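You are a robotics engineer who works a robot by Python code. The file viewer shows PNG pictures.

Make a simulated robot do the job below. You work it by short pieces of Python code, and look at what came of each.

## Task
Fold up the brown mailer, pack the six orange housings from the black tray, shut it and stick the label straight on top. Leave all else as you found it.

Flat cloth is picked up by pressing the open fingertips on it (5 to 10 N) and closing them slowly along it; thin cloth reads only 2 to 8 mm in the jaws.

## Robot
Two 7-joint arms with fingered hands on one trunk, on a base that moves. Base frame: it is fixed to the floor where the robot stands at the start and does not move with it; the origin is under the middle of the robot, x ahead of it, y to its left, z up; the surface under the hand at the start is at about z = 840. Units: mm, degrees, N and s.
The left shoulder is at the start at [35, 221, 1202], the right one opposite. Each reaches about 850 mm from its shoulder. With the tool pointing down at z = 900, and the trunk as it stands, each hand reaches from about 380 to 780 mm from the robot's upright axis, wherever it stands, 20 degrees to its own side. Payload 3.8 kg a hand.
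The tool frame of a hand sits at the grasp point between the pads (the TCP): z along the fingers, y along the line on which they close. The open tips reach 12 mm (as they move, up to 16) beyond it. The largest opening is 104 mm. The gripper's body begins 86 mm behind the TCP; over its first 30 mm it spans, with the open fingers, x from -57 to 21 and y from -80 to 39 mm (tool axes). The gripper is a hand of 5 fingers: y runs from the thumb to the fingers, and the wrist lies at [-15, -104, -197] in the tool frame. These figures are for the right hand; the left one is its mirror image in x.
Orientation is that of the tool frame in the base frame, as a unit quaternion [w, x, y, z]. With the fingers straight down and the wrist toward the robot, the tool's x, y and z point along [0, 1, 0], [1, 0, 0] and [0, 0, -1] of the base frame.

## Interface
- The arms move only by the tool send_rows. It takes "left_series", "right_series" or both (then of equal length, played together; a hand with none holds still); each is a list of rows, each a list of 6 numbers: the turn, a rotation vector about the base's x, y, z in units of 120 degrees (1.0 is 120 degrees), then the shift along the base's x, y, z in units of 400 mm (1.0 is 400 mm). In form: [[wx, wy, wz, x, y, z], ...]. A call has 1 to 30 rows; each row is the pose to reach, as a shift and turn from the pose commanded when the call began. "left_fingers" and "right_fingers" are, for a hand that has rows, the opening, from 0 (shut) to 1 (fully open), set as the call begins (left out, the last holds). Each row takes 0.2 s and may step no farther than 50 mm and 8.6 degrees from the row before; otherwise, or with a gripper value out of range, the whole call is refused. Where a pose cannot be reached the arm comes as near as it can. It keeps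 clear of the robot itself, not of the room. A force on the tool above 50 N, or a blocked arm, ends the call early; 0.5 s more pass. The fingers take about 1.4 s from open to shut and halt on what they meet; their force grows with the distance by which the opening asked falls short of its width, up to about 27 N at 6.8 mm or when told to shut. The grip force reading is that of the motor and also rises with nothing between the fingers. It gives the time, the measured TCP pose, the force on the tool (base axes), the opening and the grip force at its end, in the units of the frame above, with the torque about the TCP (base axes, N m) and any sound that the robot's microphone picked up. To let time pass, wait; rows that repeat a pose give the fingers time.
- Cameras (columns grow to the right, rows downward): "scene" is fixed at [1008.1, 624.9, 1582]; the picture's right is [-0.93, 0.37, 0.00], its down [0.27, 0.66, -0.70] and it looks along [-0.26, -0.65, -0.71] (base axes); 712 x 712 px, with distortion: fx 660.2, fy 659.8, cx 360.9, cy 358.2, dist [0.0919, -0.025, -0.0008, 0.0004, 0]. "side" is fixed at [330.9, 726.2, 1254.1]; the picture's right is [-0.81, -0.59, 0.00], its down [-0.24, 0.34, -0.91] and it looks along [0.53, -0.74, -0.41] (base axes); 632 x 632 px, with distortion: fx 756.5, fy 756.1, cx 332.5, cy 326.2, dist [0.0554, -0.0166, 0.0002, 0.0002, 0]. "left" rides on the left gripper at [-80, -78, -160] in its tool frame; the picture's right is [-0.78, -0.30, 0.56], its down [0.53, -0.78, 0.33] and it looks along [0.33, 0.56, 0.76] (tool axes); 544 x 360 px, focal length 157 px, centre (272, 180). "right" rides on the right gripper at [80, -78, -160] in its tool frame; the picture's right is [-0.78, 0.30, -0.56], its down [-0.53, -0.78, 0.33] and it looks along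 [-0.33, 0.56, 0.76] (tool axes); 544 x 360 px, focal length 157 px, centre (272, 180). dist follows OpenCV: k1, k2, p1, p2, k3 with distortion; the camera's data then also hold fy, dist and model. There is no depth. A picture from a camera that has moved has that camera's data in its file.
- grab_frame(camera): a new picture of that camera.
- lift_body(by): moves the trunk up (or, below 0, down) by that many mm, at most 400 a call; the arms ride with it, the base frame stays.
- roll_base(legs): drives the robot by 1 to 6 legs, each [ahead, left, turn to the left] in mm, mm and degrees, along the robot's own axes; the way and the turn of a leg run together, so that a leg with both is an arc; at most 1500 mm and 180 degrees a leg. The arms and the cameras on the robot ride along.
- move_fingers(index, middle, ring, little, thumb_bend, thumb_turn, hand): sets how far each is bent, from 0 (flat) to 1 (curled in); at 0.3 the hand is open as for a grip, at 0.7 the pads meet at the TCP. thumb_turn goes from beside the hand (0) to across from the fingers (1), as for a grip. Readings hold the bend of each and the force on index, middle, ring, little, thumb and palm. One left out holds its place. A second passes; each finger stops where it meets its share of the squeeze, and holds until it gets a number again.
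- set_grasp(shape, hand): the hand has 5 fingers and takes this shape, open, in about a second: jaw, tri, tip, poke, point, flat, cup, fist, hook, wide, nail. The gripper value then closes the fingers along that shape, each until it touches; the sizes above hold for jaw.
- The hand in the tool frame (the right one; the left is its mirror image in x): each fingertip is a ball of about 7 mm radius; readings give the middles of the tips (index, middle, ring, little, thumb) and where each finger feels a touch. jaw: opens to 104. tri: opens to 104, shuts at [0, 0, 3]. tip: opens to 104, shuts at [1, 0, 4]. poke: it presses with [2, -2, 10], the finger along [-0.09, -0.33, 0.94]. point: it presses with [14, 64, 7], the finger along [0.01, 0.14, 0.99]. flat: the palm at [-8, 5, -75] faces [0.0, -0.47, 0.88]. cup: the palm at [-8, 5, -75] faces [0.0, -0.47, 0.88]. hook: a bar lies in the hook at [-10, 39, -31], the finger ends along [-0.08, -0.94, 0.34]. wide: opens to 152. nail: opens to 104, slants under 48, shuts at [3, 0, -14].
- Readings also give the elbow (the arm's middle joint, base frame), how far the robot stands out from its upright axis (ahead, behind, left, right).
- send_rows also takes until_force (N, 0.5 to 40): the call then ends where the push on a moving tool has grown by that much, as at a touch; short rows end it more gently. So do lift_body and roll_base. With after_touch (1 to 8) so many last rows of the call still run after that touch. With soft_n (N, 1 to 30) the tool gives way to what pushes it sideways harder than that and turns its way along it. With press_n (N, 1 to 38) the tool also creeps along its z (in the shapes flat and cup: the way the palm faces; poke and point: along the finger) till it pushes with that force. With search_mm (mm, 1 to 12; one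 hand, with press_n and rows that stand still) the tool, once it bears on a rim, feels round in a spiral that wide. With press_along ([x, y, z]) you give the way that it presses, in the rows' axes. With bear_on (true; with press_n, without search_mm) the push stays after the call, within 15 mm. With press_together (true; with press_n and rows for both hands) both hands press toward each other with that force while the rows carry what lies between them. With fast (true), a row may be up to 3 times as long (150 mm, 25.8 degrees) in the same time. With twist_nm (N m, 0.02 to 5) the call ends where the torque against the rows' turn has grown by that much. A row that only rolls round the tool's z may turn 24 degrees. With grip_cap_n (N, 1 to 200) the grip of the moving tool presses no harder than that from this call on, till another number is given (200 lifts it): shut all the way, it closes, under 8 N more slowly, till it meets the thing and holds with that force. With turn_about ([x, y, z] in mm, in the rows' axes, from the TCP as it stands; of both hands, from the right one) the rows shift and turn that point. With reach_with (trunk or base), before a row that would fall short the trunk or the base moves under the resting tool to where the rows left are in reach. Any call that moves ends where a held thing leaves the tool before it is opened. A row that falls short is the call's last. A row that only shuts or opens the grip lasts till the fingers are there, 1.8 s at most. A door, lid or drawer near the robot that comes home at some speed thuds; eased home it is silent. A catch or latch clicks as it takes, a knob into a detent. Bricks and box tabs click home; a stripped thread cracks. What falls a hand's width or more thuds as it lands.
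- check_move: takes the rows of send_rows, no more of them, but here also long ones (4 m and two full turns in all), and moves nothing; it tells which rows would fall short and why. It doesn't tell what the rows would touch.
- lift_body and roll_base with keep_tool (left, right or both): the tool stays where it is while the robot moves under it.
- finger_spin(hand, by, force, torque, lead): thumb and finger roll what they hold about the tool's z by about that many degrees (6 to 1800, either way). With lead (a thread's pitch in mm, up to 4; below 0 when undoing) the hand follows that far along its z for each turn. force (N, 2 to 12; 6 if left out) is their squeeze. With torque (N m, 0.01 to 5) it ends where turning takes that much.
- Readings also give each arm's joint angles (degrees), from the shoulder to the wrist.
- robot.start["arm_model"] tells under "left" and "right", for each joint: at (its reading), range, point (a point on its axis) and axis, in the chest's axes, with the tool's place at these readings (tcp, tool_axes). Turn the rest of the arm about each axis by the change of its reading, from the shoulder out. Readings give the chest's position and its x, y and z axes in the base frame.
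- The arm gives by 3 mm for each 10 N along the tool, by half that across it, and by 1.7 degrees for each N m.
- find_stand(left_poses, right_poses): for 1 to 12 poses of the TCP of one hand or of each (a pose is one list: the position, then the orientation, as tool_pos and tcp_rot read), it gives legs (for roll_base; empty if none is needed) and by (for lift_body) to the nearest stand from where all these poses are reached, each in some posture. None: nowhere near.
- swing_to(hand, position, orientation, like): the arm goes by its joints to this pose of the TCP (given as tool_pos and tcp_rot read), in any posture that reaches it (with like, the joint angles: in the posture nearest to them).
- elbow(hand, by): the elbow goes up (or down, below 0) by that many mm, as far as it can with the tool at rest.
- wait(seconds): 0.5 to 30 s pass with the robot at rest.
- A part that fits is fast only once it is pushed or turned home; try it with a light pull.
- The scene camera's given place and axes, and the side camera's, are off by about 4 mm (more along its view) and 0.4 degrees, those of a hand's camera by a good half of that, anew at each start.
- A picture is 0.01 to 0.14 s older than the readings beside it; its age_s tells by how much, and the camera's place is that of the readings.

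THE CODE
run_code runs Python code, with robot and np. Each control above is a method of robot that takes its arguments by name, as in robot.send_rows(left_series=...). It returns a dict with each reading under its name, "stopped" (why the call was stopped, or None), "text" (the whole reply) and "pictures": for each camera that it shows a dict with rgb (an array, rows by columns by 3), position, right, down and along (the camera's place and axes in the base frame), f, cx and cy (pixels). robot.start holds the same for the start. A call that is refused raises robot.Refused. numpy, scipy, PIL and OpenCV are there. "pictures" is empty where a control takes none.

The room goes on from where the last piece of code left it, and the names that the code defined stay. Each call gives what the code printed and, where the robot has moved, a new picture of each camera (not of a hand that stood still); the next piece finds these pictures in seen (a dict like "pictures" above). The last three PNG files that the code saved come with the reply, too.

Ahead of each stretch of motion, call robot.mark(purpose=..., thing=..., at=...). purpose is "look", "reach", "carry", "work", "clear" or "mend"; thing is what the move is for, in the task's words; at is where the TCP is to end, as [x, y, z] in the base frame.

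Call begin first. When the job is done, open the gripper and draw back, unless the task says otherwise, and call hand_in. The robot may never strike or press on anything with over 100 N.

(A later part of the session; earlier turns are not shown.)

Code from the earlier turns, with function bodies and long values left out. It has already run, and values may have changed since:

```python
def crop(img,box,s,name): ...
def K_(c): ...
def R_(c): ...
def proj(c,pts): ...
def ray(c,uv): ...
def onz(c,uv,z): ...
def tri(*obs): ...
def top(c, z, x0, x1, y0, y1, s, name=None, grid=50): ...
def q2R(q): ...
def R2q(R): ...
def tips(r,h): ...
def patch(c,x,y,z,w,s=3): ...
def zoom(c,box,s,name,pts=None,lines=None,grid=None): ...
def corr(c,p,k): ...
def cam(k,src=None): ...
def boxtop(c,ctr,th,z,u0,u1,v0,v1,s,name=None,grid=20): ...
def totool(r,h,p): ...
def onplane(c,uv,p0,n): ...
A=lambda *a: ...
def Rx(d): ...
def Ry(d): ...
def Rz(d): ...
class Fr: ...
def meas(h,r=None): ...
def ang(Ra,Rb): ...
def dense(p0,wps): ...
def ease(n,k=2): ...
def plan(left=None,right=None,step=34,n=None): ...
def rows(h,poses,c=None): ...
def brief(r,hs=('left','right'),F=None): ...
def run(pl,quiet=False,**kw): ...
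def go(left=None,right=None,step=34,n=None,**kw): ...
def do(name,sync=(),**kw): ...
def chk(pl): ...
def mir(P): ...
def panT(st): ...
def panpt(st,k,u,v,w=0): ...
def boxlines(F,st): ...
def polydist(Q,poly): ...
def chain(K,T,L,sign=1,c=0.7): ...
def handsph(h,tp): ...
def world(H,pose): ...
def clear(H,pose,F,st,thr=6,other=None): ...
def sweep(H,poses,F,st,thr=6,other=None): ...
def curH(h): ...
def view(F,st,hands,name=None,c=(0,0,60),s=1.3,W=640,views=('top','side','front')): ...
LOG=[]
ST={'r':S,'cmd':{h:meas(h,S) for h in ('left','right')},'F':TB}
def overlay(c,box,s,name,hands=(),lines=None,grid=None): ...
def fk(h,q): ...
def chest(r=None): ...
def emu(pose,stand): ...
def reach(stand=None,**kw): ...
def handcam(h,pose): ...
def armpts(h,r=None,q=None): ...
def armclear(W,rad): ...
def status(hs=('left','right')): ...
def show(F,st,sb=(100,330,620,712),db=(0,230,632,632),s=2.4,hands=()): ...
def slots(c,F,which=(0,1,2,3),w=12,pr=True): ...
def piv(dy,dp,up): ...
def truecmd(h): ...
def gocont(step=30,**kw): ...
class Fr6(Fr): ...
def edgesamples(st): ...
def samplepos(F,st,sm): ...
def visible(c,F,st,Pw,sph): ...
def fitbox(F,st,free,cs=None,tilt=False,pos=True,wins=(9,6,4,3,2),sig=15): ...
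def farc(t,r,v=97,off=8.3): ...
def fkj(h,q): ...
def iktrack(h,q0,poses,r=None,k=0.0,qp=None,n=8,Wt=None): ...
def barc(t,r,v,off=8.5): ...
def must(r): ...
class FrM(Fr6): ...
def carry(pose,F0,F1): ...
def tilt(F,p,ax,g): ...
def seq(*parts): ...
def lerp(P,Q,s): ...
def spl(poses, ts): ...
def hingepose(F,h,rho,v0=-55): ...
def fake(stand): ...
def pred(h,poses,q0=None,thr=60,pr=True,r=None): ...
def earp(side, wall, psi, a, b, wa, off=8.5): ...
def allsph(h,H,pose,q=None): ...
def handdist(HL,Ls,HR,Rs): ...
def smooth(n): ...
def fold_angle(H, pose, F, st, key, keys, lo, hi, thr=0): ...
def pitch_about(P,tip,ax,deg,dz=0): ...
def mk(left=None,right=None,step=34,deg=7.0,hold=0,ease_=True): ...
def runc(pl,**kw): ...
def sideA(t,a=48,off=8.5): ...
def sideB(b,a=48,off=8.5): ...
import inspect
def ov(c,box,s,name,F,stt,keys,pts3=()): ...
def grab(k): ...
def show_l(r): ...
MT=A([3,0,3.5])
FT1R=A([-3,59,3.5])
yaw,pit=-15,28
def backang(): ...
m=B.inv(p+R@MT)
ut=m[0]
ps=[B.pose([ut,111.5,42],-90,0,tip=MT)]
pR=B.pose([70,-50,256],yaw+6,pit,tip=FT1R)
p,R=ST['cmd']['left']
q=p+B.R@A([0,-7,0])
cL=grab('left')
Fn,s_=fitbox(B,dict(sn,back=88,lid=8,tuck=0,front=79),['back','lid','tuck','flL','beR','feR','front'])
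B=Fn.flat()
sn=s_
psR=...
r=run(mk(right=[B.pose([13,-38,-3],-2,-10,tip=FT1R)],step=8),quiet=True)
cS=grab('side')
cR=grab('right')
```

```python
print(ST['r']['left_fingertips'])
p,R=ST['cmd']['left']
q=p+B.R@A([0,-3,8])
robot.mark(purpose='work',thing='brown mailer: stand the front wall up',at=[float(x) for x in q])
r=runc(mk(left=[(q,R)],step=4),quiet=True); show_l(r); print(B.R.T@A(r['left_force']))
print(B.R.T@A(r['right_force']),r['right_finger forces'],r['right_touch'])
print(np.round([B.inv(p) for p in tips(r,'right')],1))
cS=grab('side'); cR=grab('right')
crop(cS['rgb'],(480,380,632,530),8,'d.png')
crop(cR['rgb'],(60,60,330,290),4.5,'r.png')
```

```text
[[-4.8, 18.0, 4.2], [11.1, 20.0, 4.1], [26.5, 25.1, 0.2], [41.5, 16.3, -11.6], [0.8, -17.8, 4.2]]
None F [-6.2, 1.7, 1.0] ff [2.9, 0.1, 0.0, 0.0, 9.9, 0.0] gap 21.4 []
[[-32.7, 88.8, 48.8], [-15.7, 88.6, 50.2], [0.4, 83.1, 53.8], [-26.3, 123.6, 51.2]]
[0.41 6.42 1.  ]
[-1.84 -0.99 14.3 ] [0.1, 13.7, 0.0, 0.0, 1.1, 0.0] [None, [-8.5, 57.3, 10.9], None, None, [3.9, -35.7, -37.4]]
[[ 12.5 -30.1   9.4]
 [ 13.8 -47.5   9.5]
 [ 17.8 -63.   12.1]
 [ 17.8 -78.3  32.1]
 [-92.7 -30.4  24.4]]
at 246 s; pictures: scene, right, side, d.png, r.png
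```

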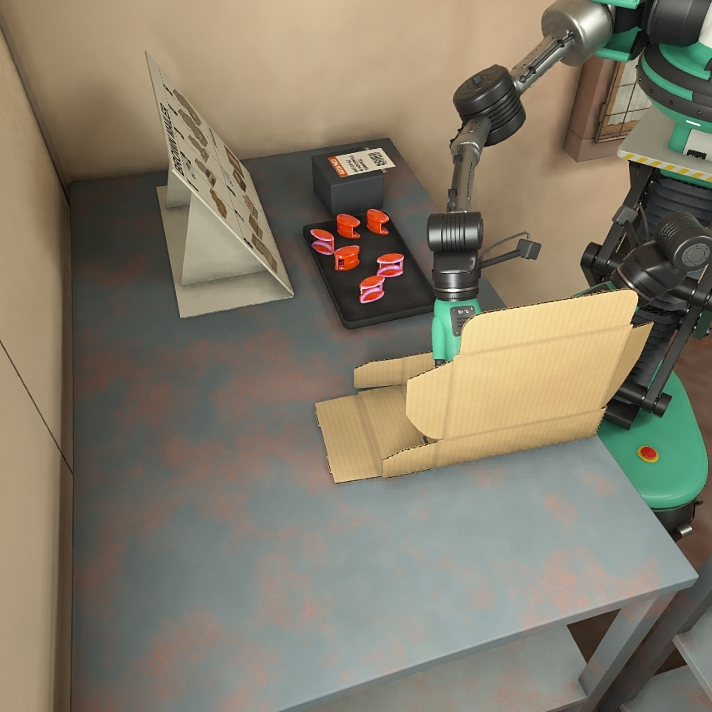

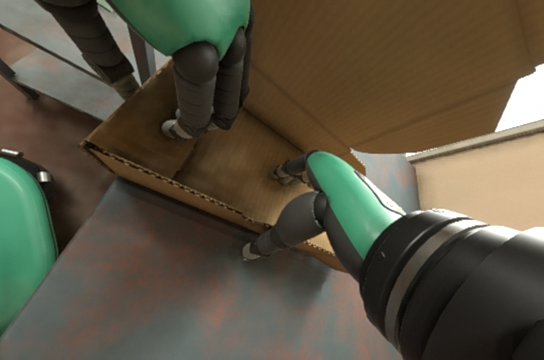

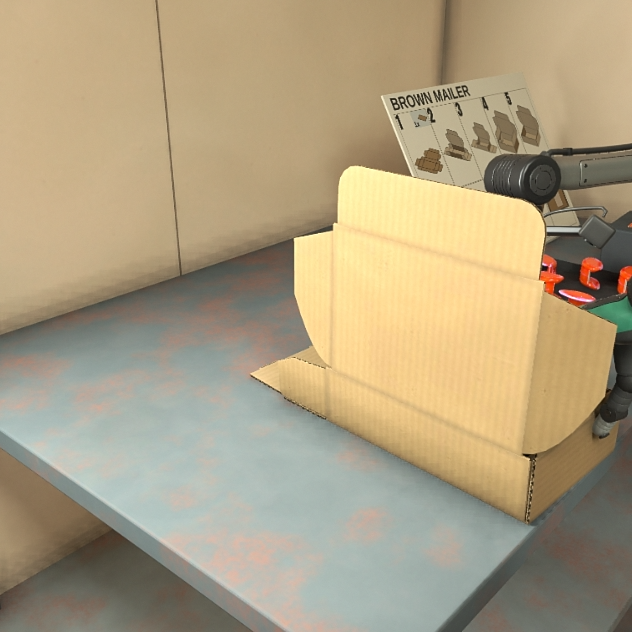

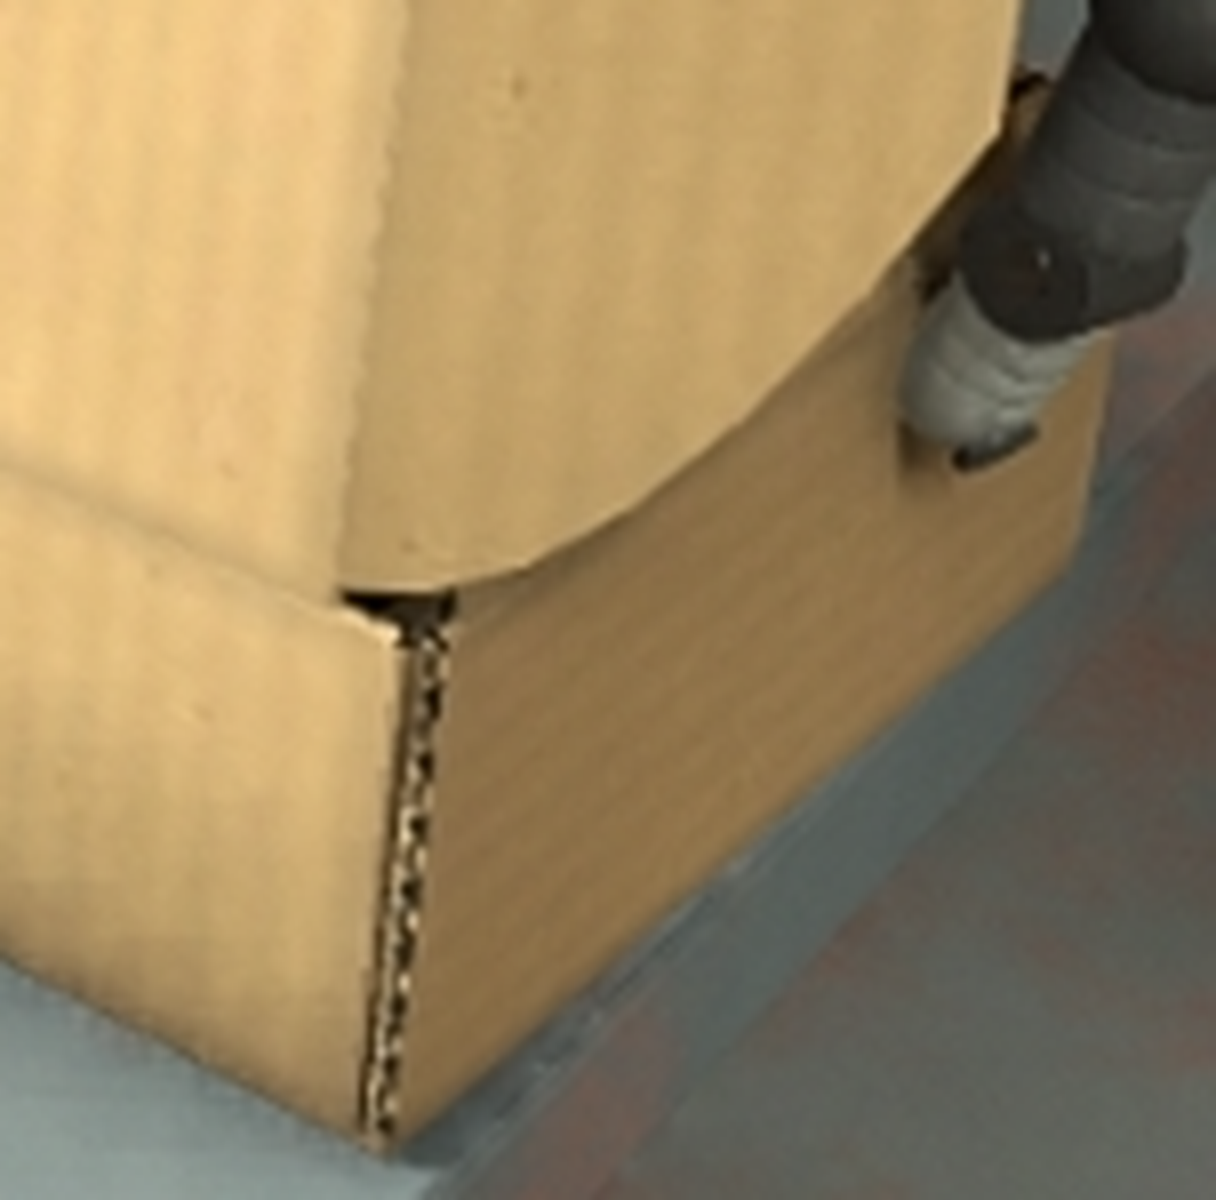

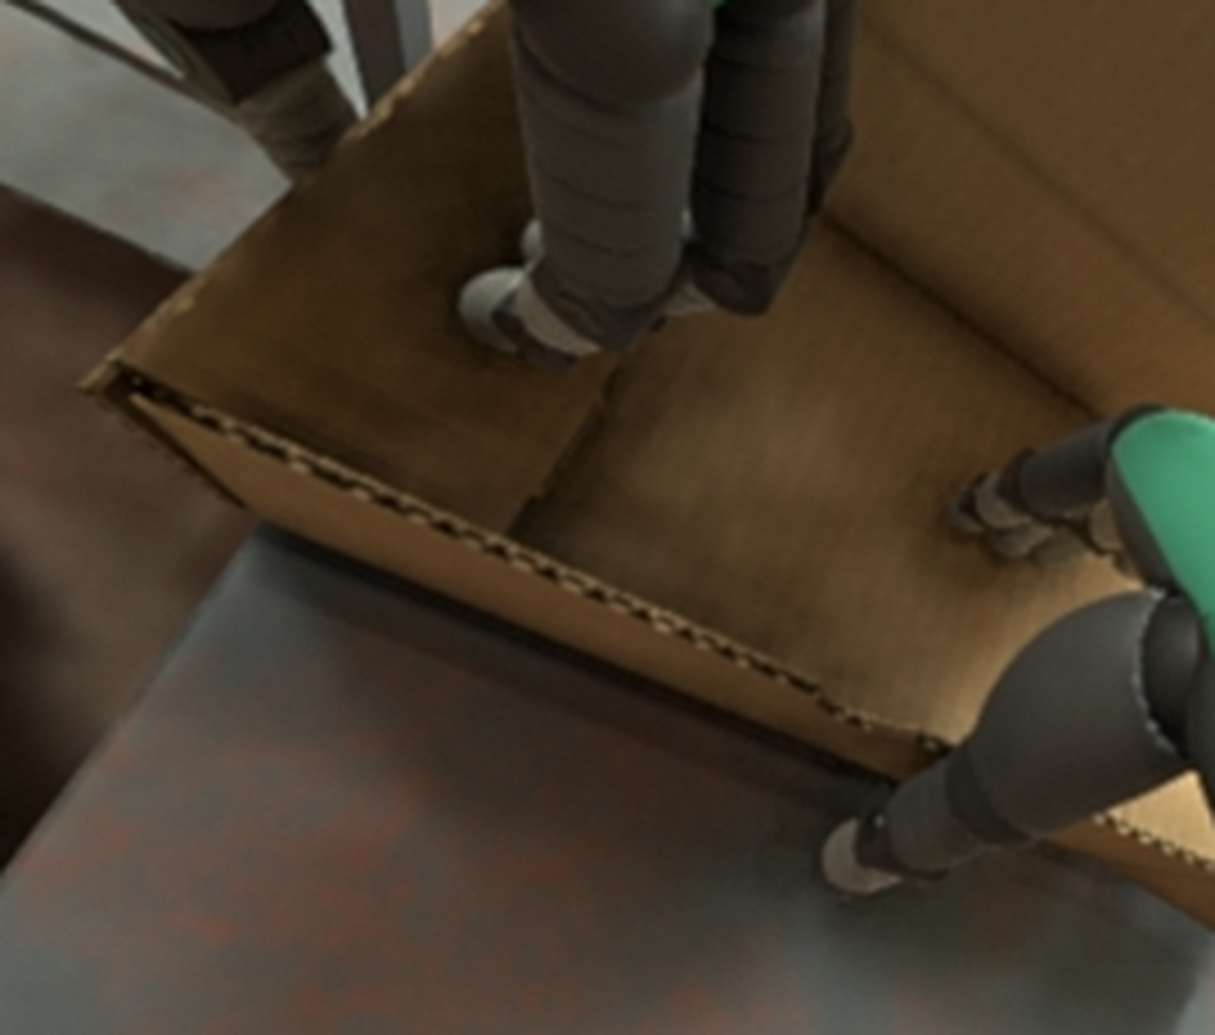

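```python
Fn,s_=fitbox(Fr(602,120,81.5,842),dict(sn,back=87,lid=6,tuck=-2,flL=28,front=90),['back','lid','tuck','flL','beR','feR','front'])
print(B.inv(Fn.o),Fn.th-B.th)
B=Fn.flat(); sn=s_
T=np.array([B.inv(p) for p in tips(ST['r'],'left')]); print(np.round(T,1))
p,R=ST['cmd']['left']; m=B.inv(p+R@MT); print(m)
vt=T[4,1]; ut=m[0]
ps=[B.pose([ut,vt-11.3-2,40],-90,0,tip=MT)]
robot.mark(purpose='work',thing='brown mailer: press the left inner wall out against the ears',at=[float(x) for x in ps[-1][0]])
r=runc(mk(left=ps,step=4,hold=3),left_fingers=0.0,quiet=True); show_l(r); print(B.R.T@A(r['left_force']))
print(r['text'][-400:])
cS=grab('side'); cR=grab('right')
crop(cS['rgb'],(480,380,632,530),8,'d.png')
crop(cR['rgb'],(60,60,330,290),4.5,'r.png')
```

```text
Fr6([606.6, 122.4, 842.0, 82.7, 0.0, 0.0]) {'back': 85.5, 'lid': 5.7, 'tuck': -0.2, 'flL': 25.7, 'beR': -2.6, 'feR': -5.6, 'front': 92.3} med 0.08 n 394
[ 7.95 -4.27  0.  ] 4.349339968617386
[[-33.5  95.9  48.8]
 [-16.5  94.4  50.2]
 [ -0.9  87.7  53.8]
 [ 13.8  93.5  65.3]
 [-24.5 130.1  51.2]]
[-23.55 108.75  50.  ]
None F [2.2, -0.9, 11.2] ff [13.1, 6.7, 3.2, 0.0, 20.7, 0.0] gap 15.0 []
[[-34.6, 103.1, 48.0], [-17.3, 102.8, 48.2], [-0.6, 103.2, 52.1], [-26.9, 124.5, 49.0]]
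[-0.61 -2.3  11.2 ]
.2, 68.4, -61.9, -20.7]
right_elbow: [430.2, -274.7, 1087.7]
left joints allow a turn about the tool's z of: [80.0, -130.0]
trunk travel left (down, up): [-275.0, 181.0]
robot x, y, heading: [16.1, -177.6, 33.2]
stands out: [728.0, 377.0, 395.0, 384.0]
chest position: [11.1, -179.9, 1205.8]
chest axes: [[0.8338, 0.5457, -0.0835], [-0.5476, 0.8367, 0.0004], [0.0701, 0.0454, 0.9965]]
stops so far: 2
at 249 s; pictures: scene, right, left, side, d.png, r.png
```

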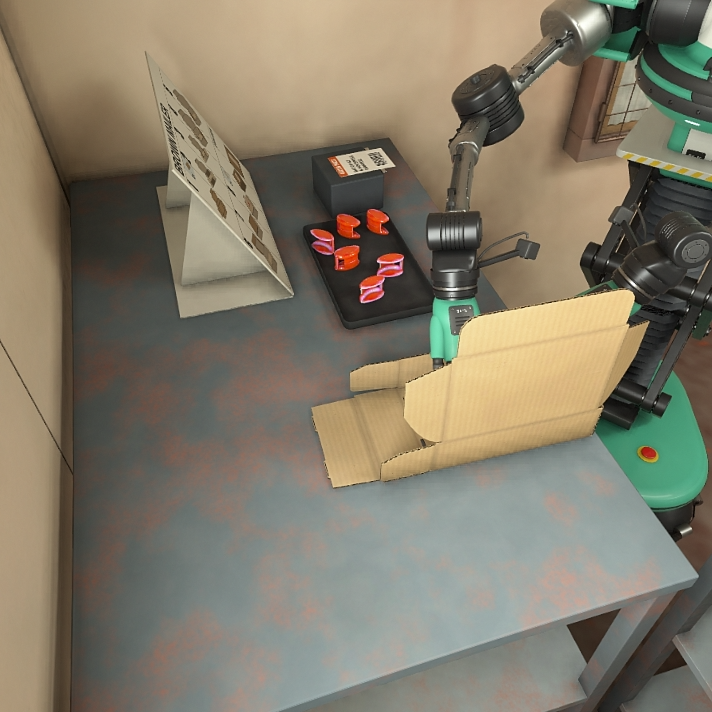

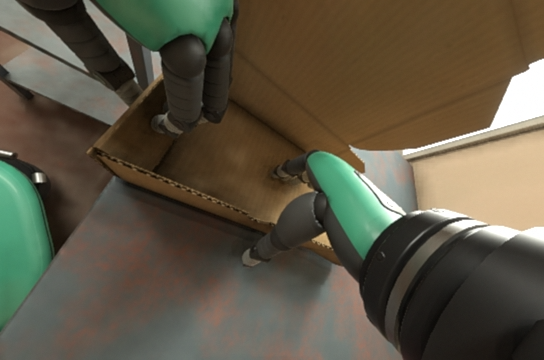

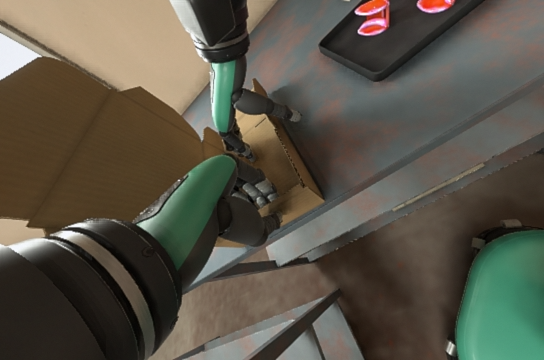

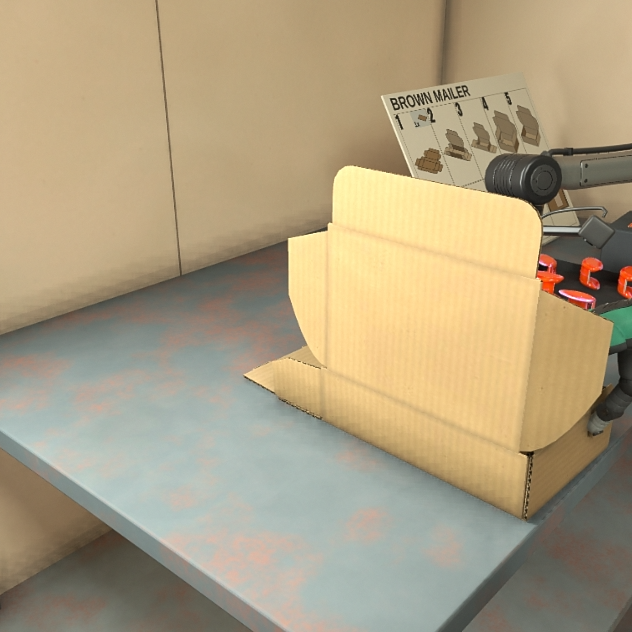

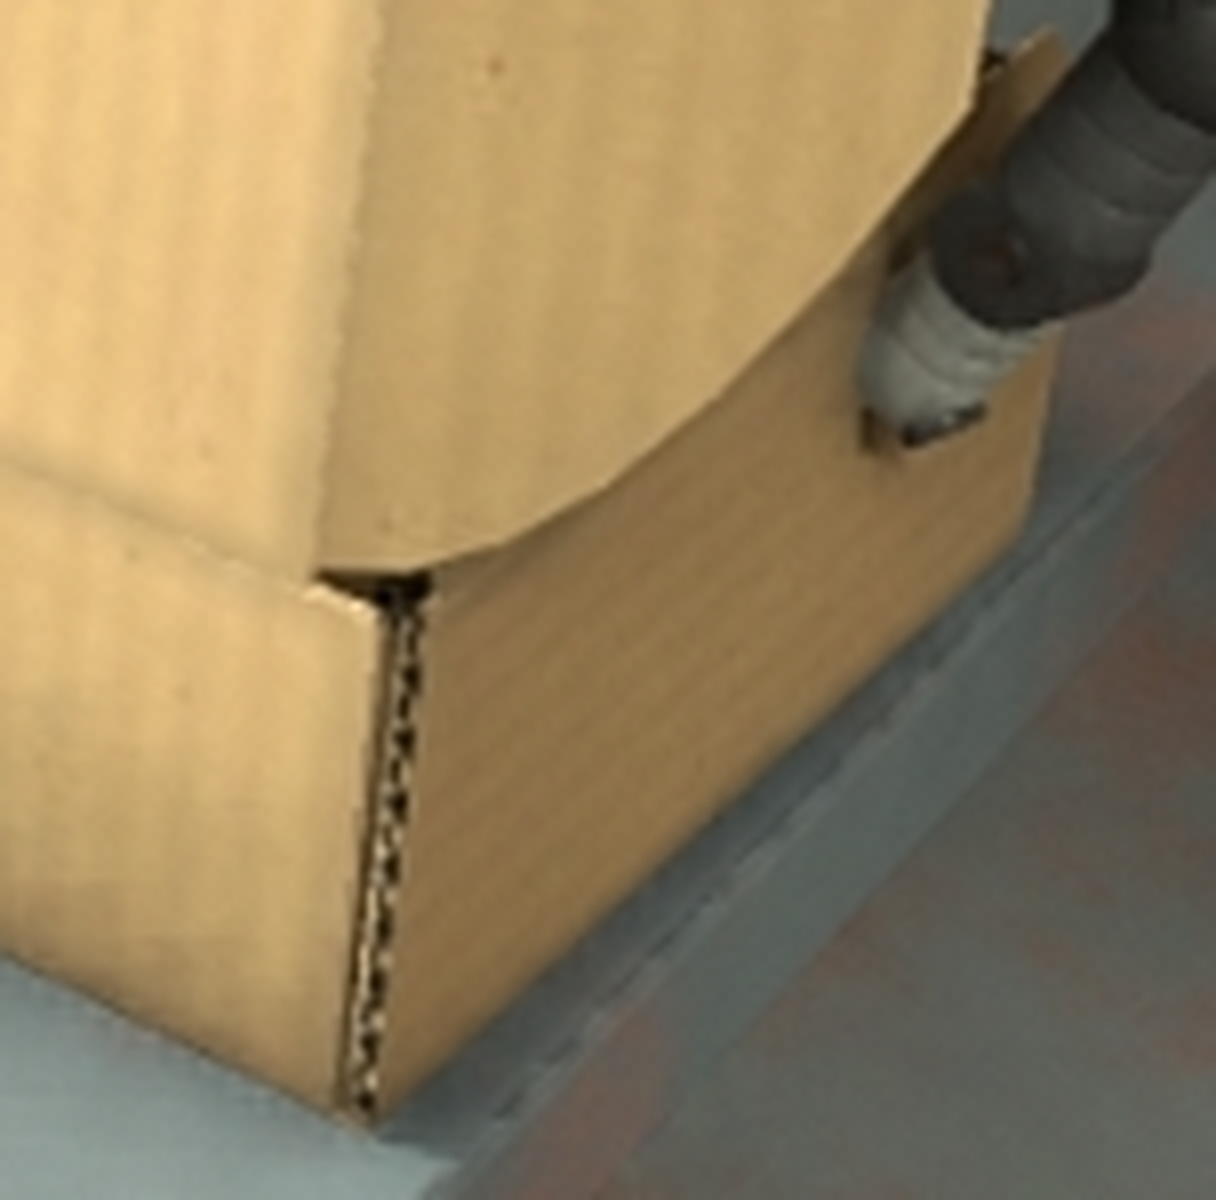

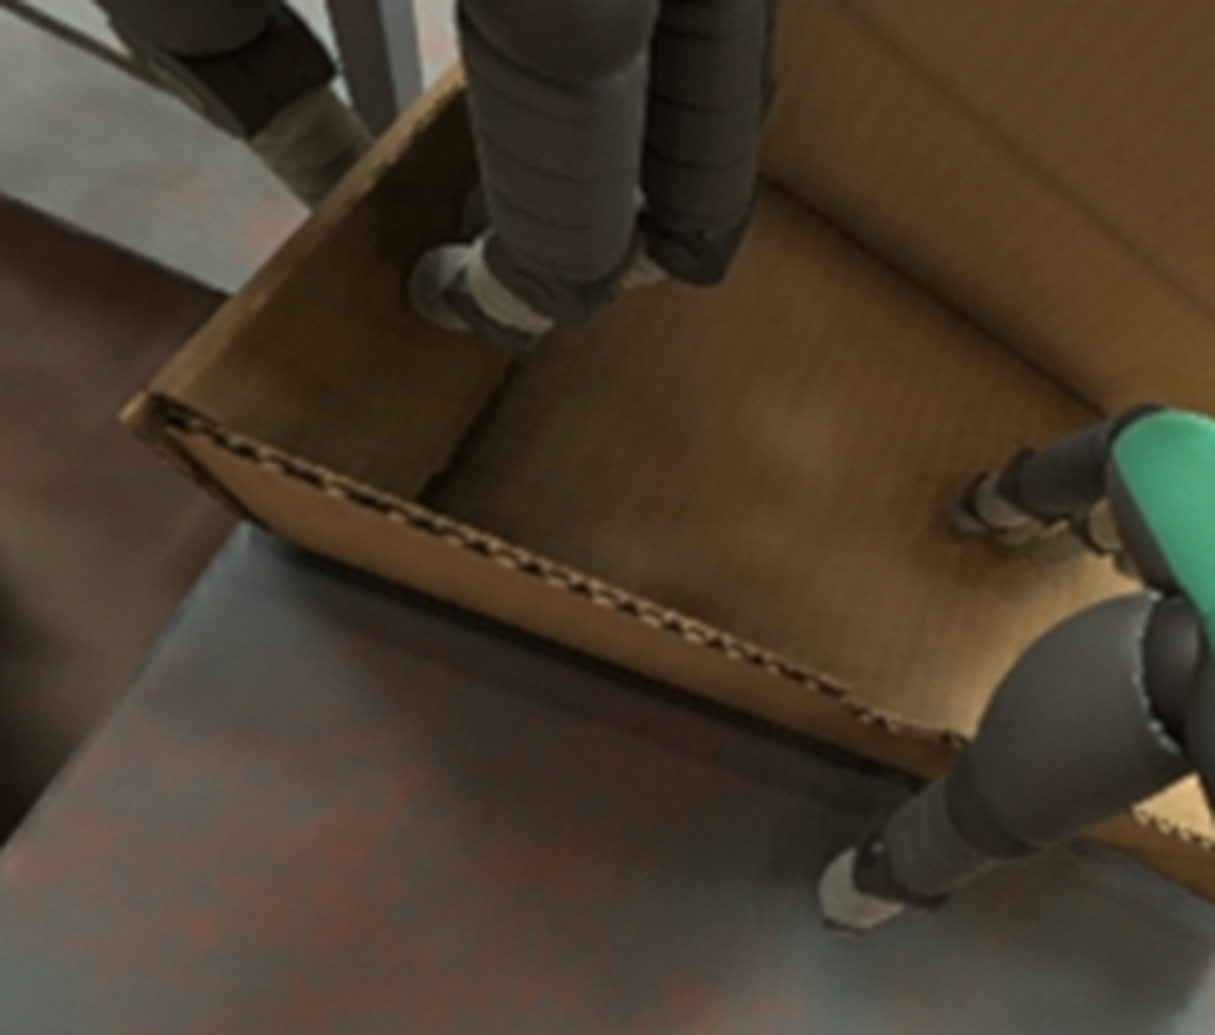

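```python
print([k for k in ST['r'].keys()])
for L in LOG[-6:]:
    rr=L if isinstance(L,dict) else L[-1]
    print(rr['clock'],[l for l in rr['text'].split('\n') if any(w in l for w in ('sound','click','heard','micro'))])
Fn,s_=fitbox(B,sn,['back','lid','tuck','flL','beR','feR','front'])
print(B.inv(Fn.o),Fn.th-B.th)
s9=dict(s_,brL=90,inL=90,outL=90,feL=90,beL=90)
ov(cR,(80,70,260,200),7,'r.png',Fn,s9,['front','outL','inL','back'])
crop(cR['rgb'],(130,110,200,185),15,'s.png')
```

```text
['stopped', 'text', 'clock', 'left_tool_pos', 'left_tcp_rot', 'left_force', 'left_mean force', 'left_wrist_torque', 'left_finger_gap', 'left_finger_force', 'left_shape', 'left_bend', 'left_finger forces', 'left_fingertips', 'left_touch', 'left_joint angles', 'left_elbow', 'right_tool_pos', 'right_tcp_rot', 'right_force', 'right_mean force', 'right_wrist_torque', 'right_finger_gap', 'right_finger_force', 'right_shape', 'right_bend', 'right_finger forces', 'right_fingertips', 'right_touch', 'right_joint angles', 'right_elbow', "left joints allow a turn about the tool's z of", 'trunk travel left (down, up)', 'robot x, y, heading', 'stands out', 'chest position', 'chest axes', 'stops so far', 'pictures']
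238.4 []
239.7 []
242.8 []
244.3 []
245.6 []
248.9 []
Fr6([606.5, 122.5, 842.0, 82.7, 0.0, 0.0]) {'back': 85.5, 'lid': 5.7, 'tuck': -0.1, 'flL': 25.7, 'beR': -2.7, 'feR': -5.6, 'front': 92.3} med 0.05 n 394
[0.07 0.07 0.  ] 0.026311472570881733
at 249 s; pictures: r.png, s.png
```

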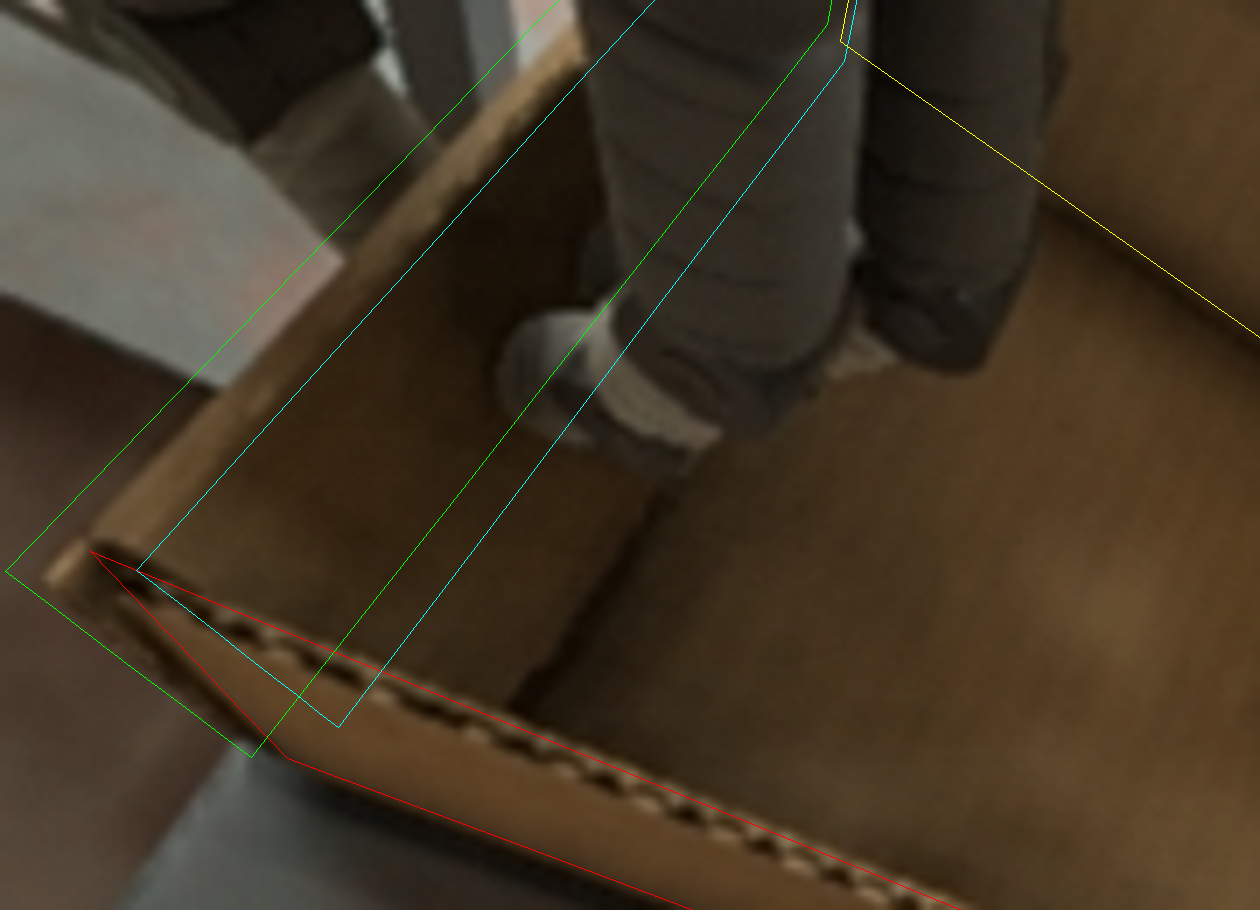

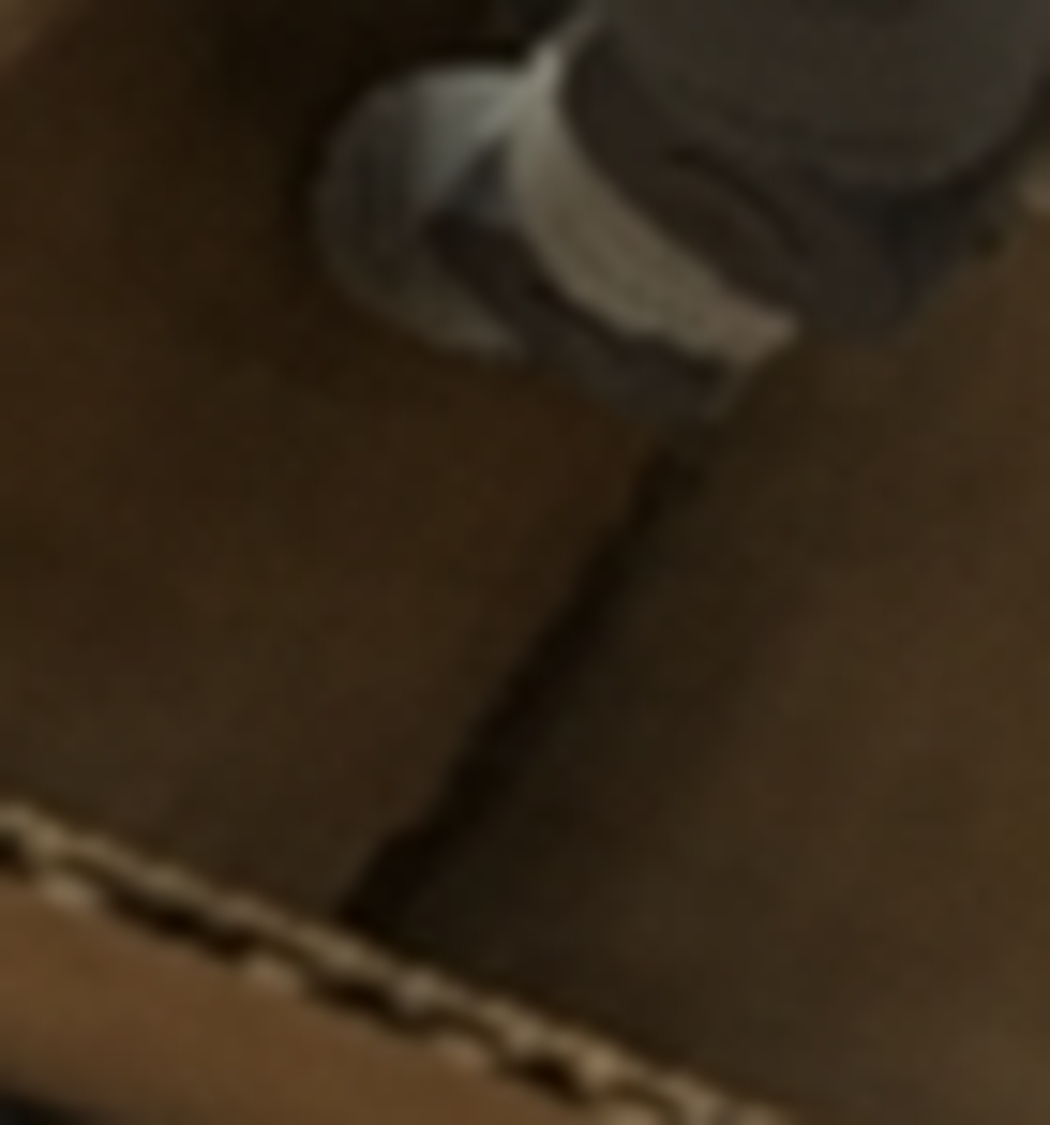

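```python
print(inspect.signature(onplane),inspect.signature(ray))
def hit(c,px,F,axis,val):
    o,d=ray(c,px) if isinstance(ray(c,px),tuple) else (A(c['position']),ray(c,px))
    o=F.inv(o); d=F.R.T@A(d).ravel()
    t=(val-o[axis])/d[axis]; return o+t*d
for px,u in [((130+420/15-.5,110+830/15-.5),-55),((130+630/15-.5,110+480/15-.5),-26),((80+95/7-.5,70+540/7-.5),-74),((80+48/7-.5,70+578/7-.5),-78),((80+135/7-.5,70+540/7-.5),-74)]:
    print(np.round(hit(cR,px,B,0,u),1))
print(np.round(B.inv(A(cR['position'])),1))
print(ST['r']['left_touch'],ST['r']['left_fingertips'])
p,R=meas('left'); print([np.round(B.inv(p+R@A(t)),1) for t in ST['r']['left_touch'] if t is not None])
```

```text
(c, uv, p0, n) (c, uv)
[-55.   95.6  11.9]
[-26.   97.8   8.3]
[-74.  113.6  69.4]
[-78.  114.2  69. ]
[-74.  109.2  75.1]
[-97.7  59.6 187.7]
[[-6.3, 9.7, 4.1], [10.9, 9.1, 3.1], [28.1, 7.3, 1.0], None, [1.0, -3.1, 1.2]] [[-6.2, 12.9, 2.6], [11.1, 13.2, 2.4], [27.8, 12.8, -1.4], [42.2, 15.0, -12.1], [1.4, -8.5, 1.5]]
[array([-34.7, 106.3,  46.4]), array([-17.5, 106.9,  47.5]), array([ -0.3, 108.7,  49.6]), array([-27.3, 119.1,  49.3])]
at 249 s; pictures: none, as the robot has not moved
```

```python
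p,R=ST['cmd']['left']; m=B.inv(p+R@MT); print(m, ST['r']['left_bend'])
r=runc(mk(left=[B.pose([m[0],m[1]-5,46],-90,0,tip=MT)],step=4),quiet=True); show_l(r); print(B.R.T@A(r['left_force']))
r=do('move_fingers',hand='left',index=0.57,middle=0.57,ring=0.57,little=0.57); show_l(r); print(B.R.T@A(r['left_force']),r['left_fingertips'])
cS=grab('side'); cR=grab('right')
crop(cS['rgb'],(480,380,632,530),8,'d.png')
crop(cR['rgb'],(60,60,330,290),4.5,'r.png')
```

```text
[-23.55 116.76  40.  ] [0.67, 0.67, 0.67, 0.66, 0.66, 1.0]
None F [-5.9, 0.2, 4.1] ff [9.8, 3.9, 2.1, 0.1, 22.8, 0.0] gap 14.7 []
[[-34.9, 101.8, 47.2], [-17.4, 102.3, 49.6], [-1.2, 102.0, 51.5], [-28.0, 123.4, 48.7]]
[-0.55  5.88  4.1 ]
None F [-2.7, 0.0, 2.4] ff [0.0, 1.0, 0.0, 0.0, 2.7, 0.0] gap 25.2 []
[[-31.4, 86.2, 50.7], [-17.2, 85.0, 51.3], [-1.9, 86.7, 51.3], [-26.8, 125.8, 49.3]]
[-0.34  2.68  2.4 ] [[-3.9, 26.6, 0.1], [10.3, 27.8, -0.4], [25.6, 26.2, -0.4], [42.3, 26.8, -12.5], [0.8, -13.0, 1.8]]
at 251 s; pictures: scene, left, side, d.png, r.png
```

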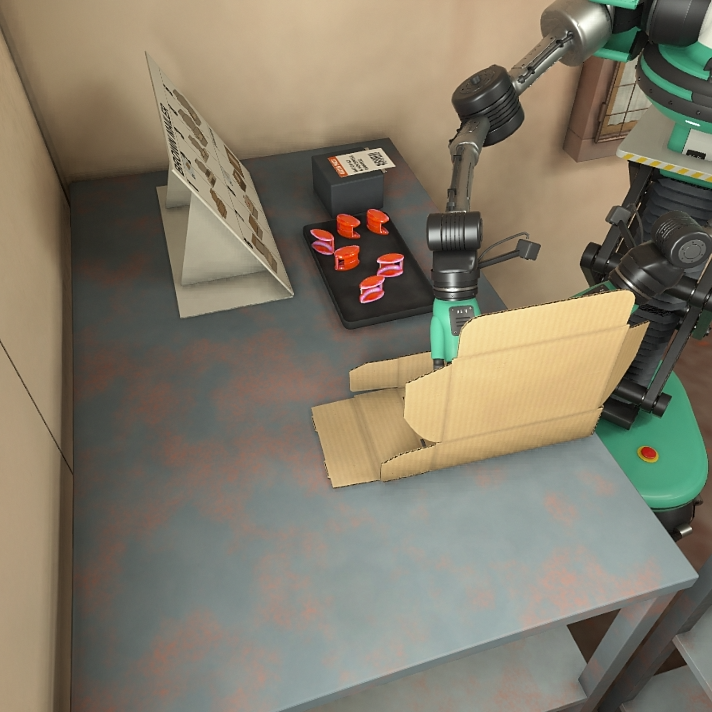

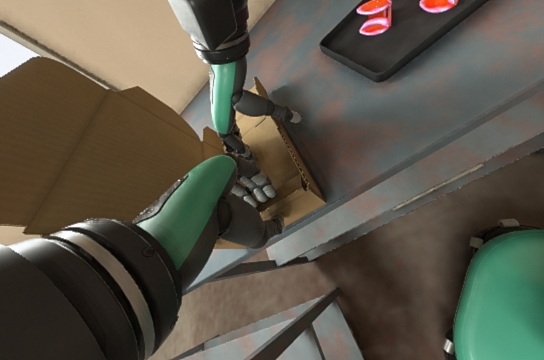

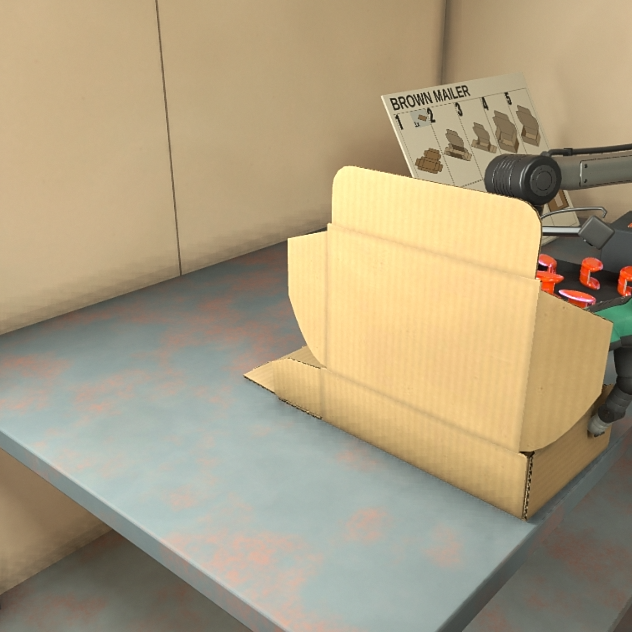

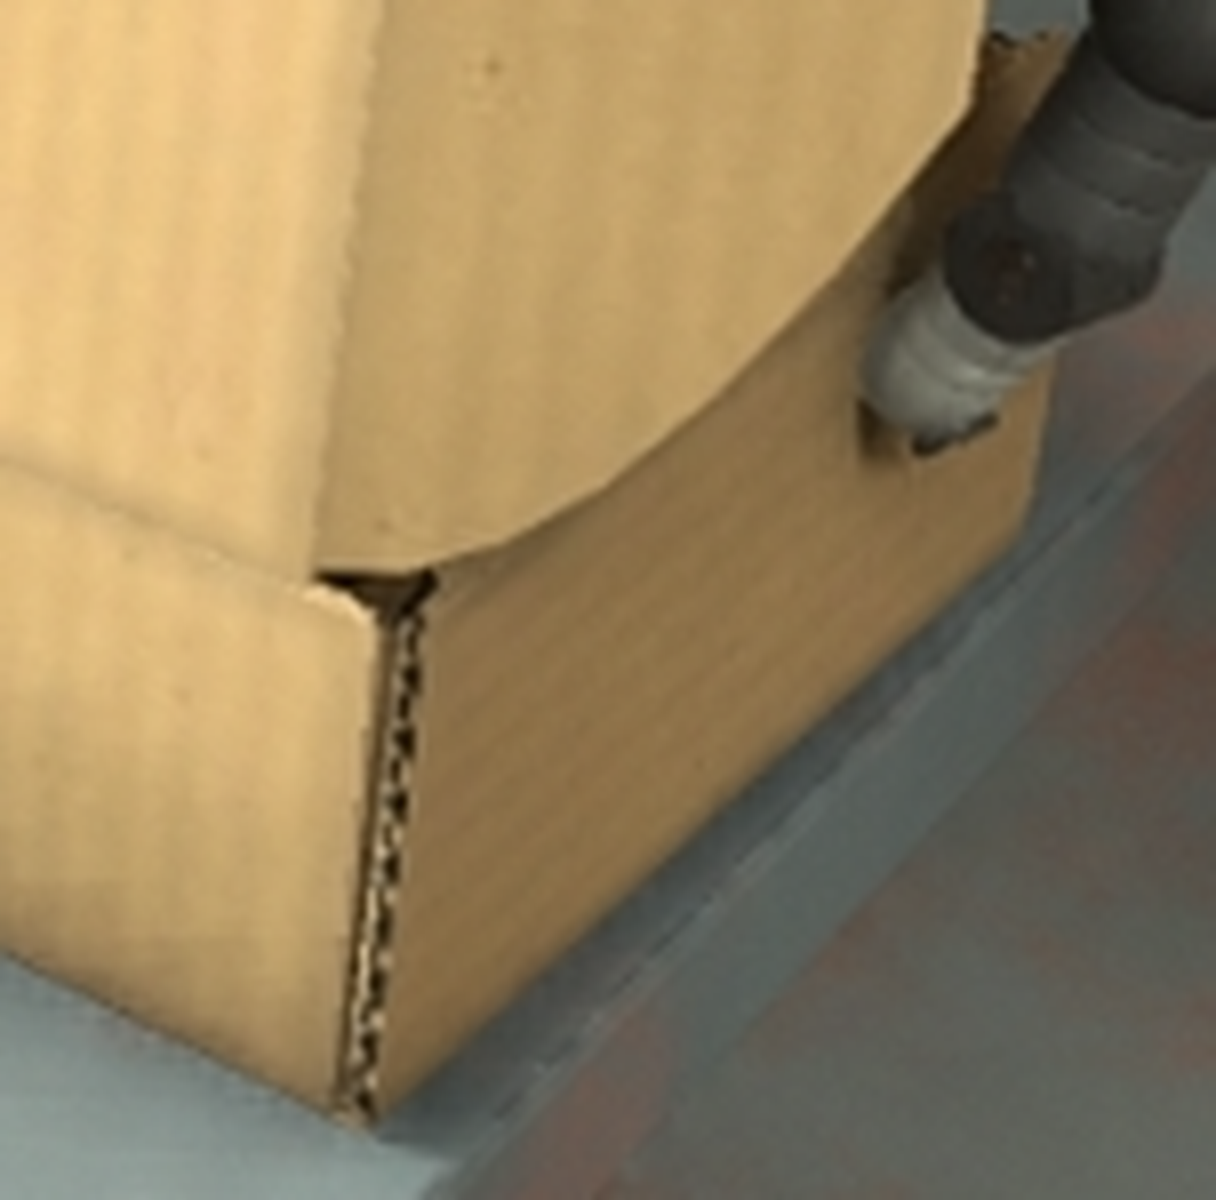

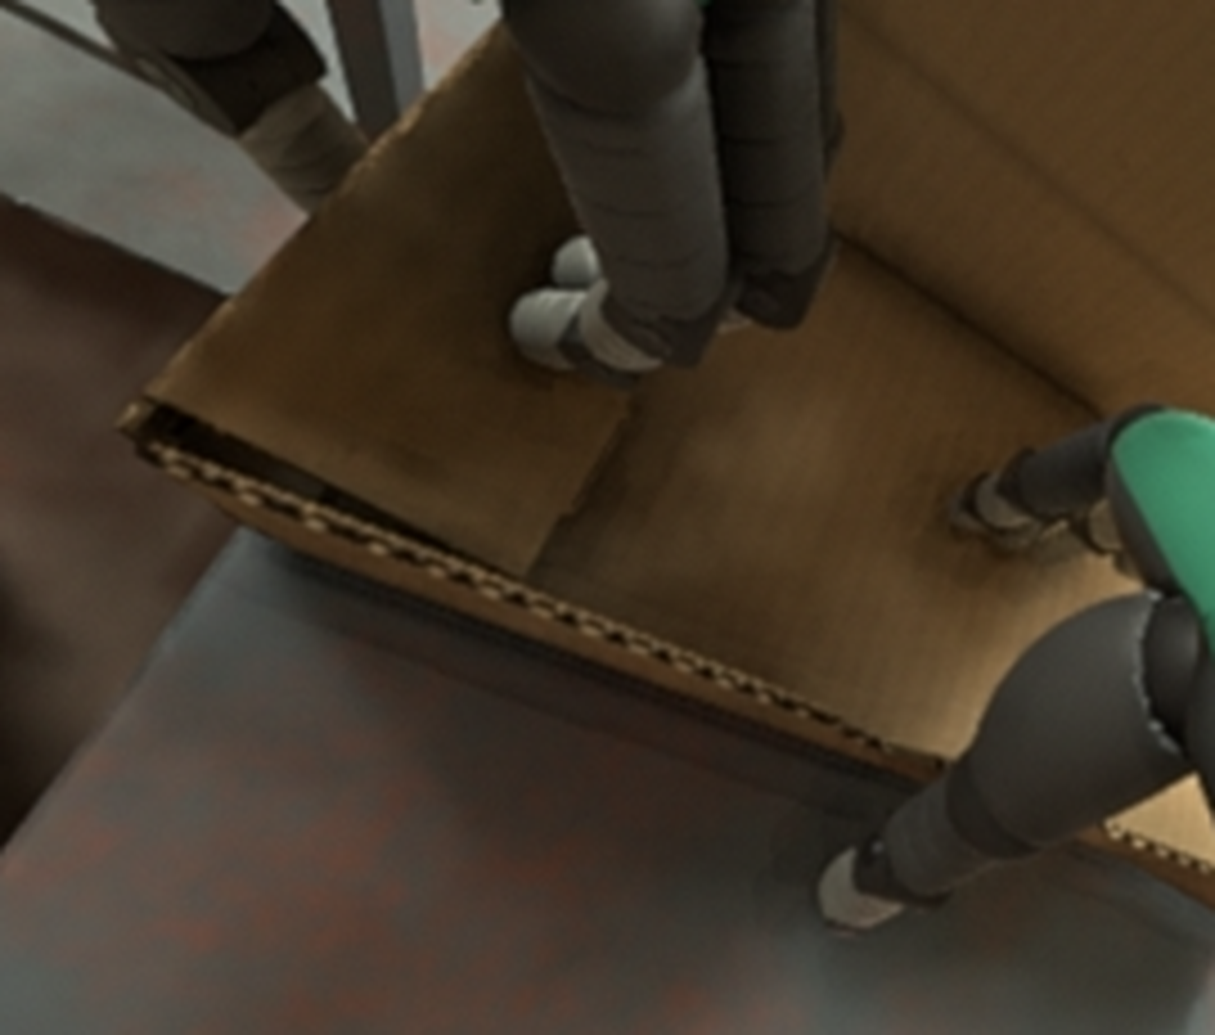

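```python
p,R=ST['cmd']['left']; m=B.inv(p+R@MT); print(m)
pr,Rr=ST['cmd']['right']
ps=[B.pose([m[0]+6,m[1]-0.5,18],-90,0,tip=MT)]
robot.mark(purpose='work',thing='brown mailer: press the left inner wall out against the ears',at=[float(x) for x in ps[-1][0]])
r=runc(mk(left=ps,right=[B.pose(B.inv(pr+Rr@FT1R),-2-4.5,-7.5,tip=FT1R)],step=7),quiet=True); show_l(r); print(B.R.T@A(r['left_force']))
print(B.R.T@A(r['right_force']),r['right_finger forces'])
cR=grab('right')
crop(cR['rgb'],(60,60,330,290),4.5,'r.png')
```

```text
[-23.55 111.76  46.  ]
None F [-2.5, 0.1, 3.8] ff [1.6, 0.0, 0.1, 0.1, 3.1, 0.1] gap 24.0 []
[[-26.2, 87.1, 22.2], [-8.9, 84.3, 24.3], [6.3, 85.4, 25.8], [-19.8, 124.5, 22.7]]
[-0.22  2.49  3.8 ]
[-0.01 -4.64 14.3 ] [0.1, 15.5, 0.1, 0.1, 0.2, 0.1]
at 253 s; pictures: scene, right, left, side, r.png
```

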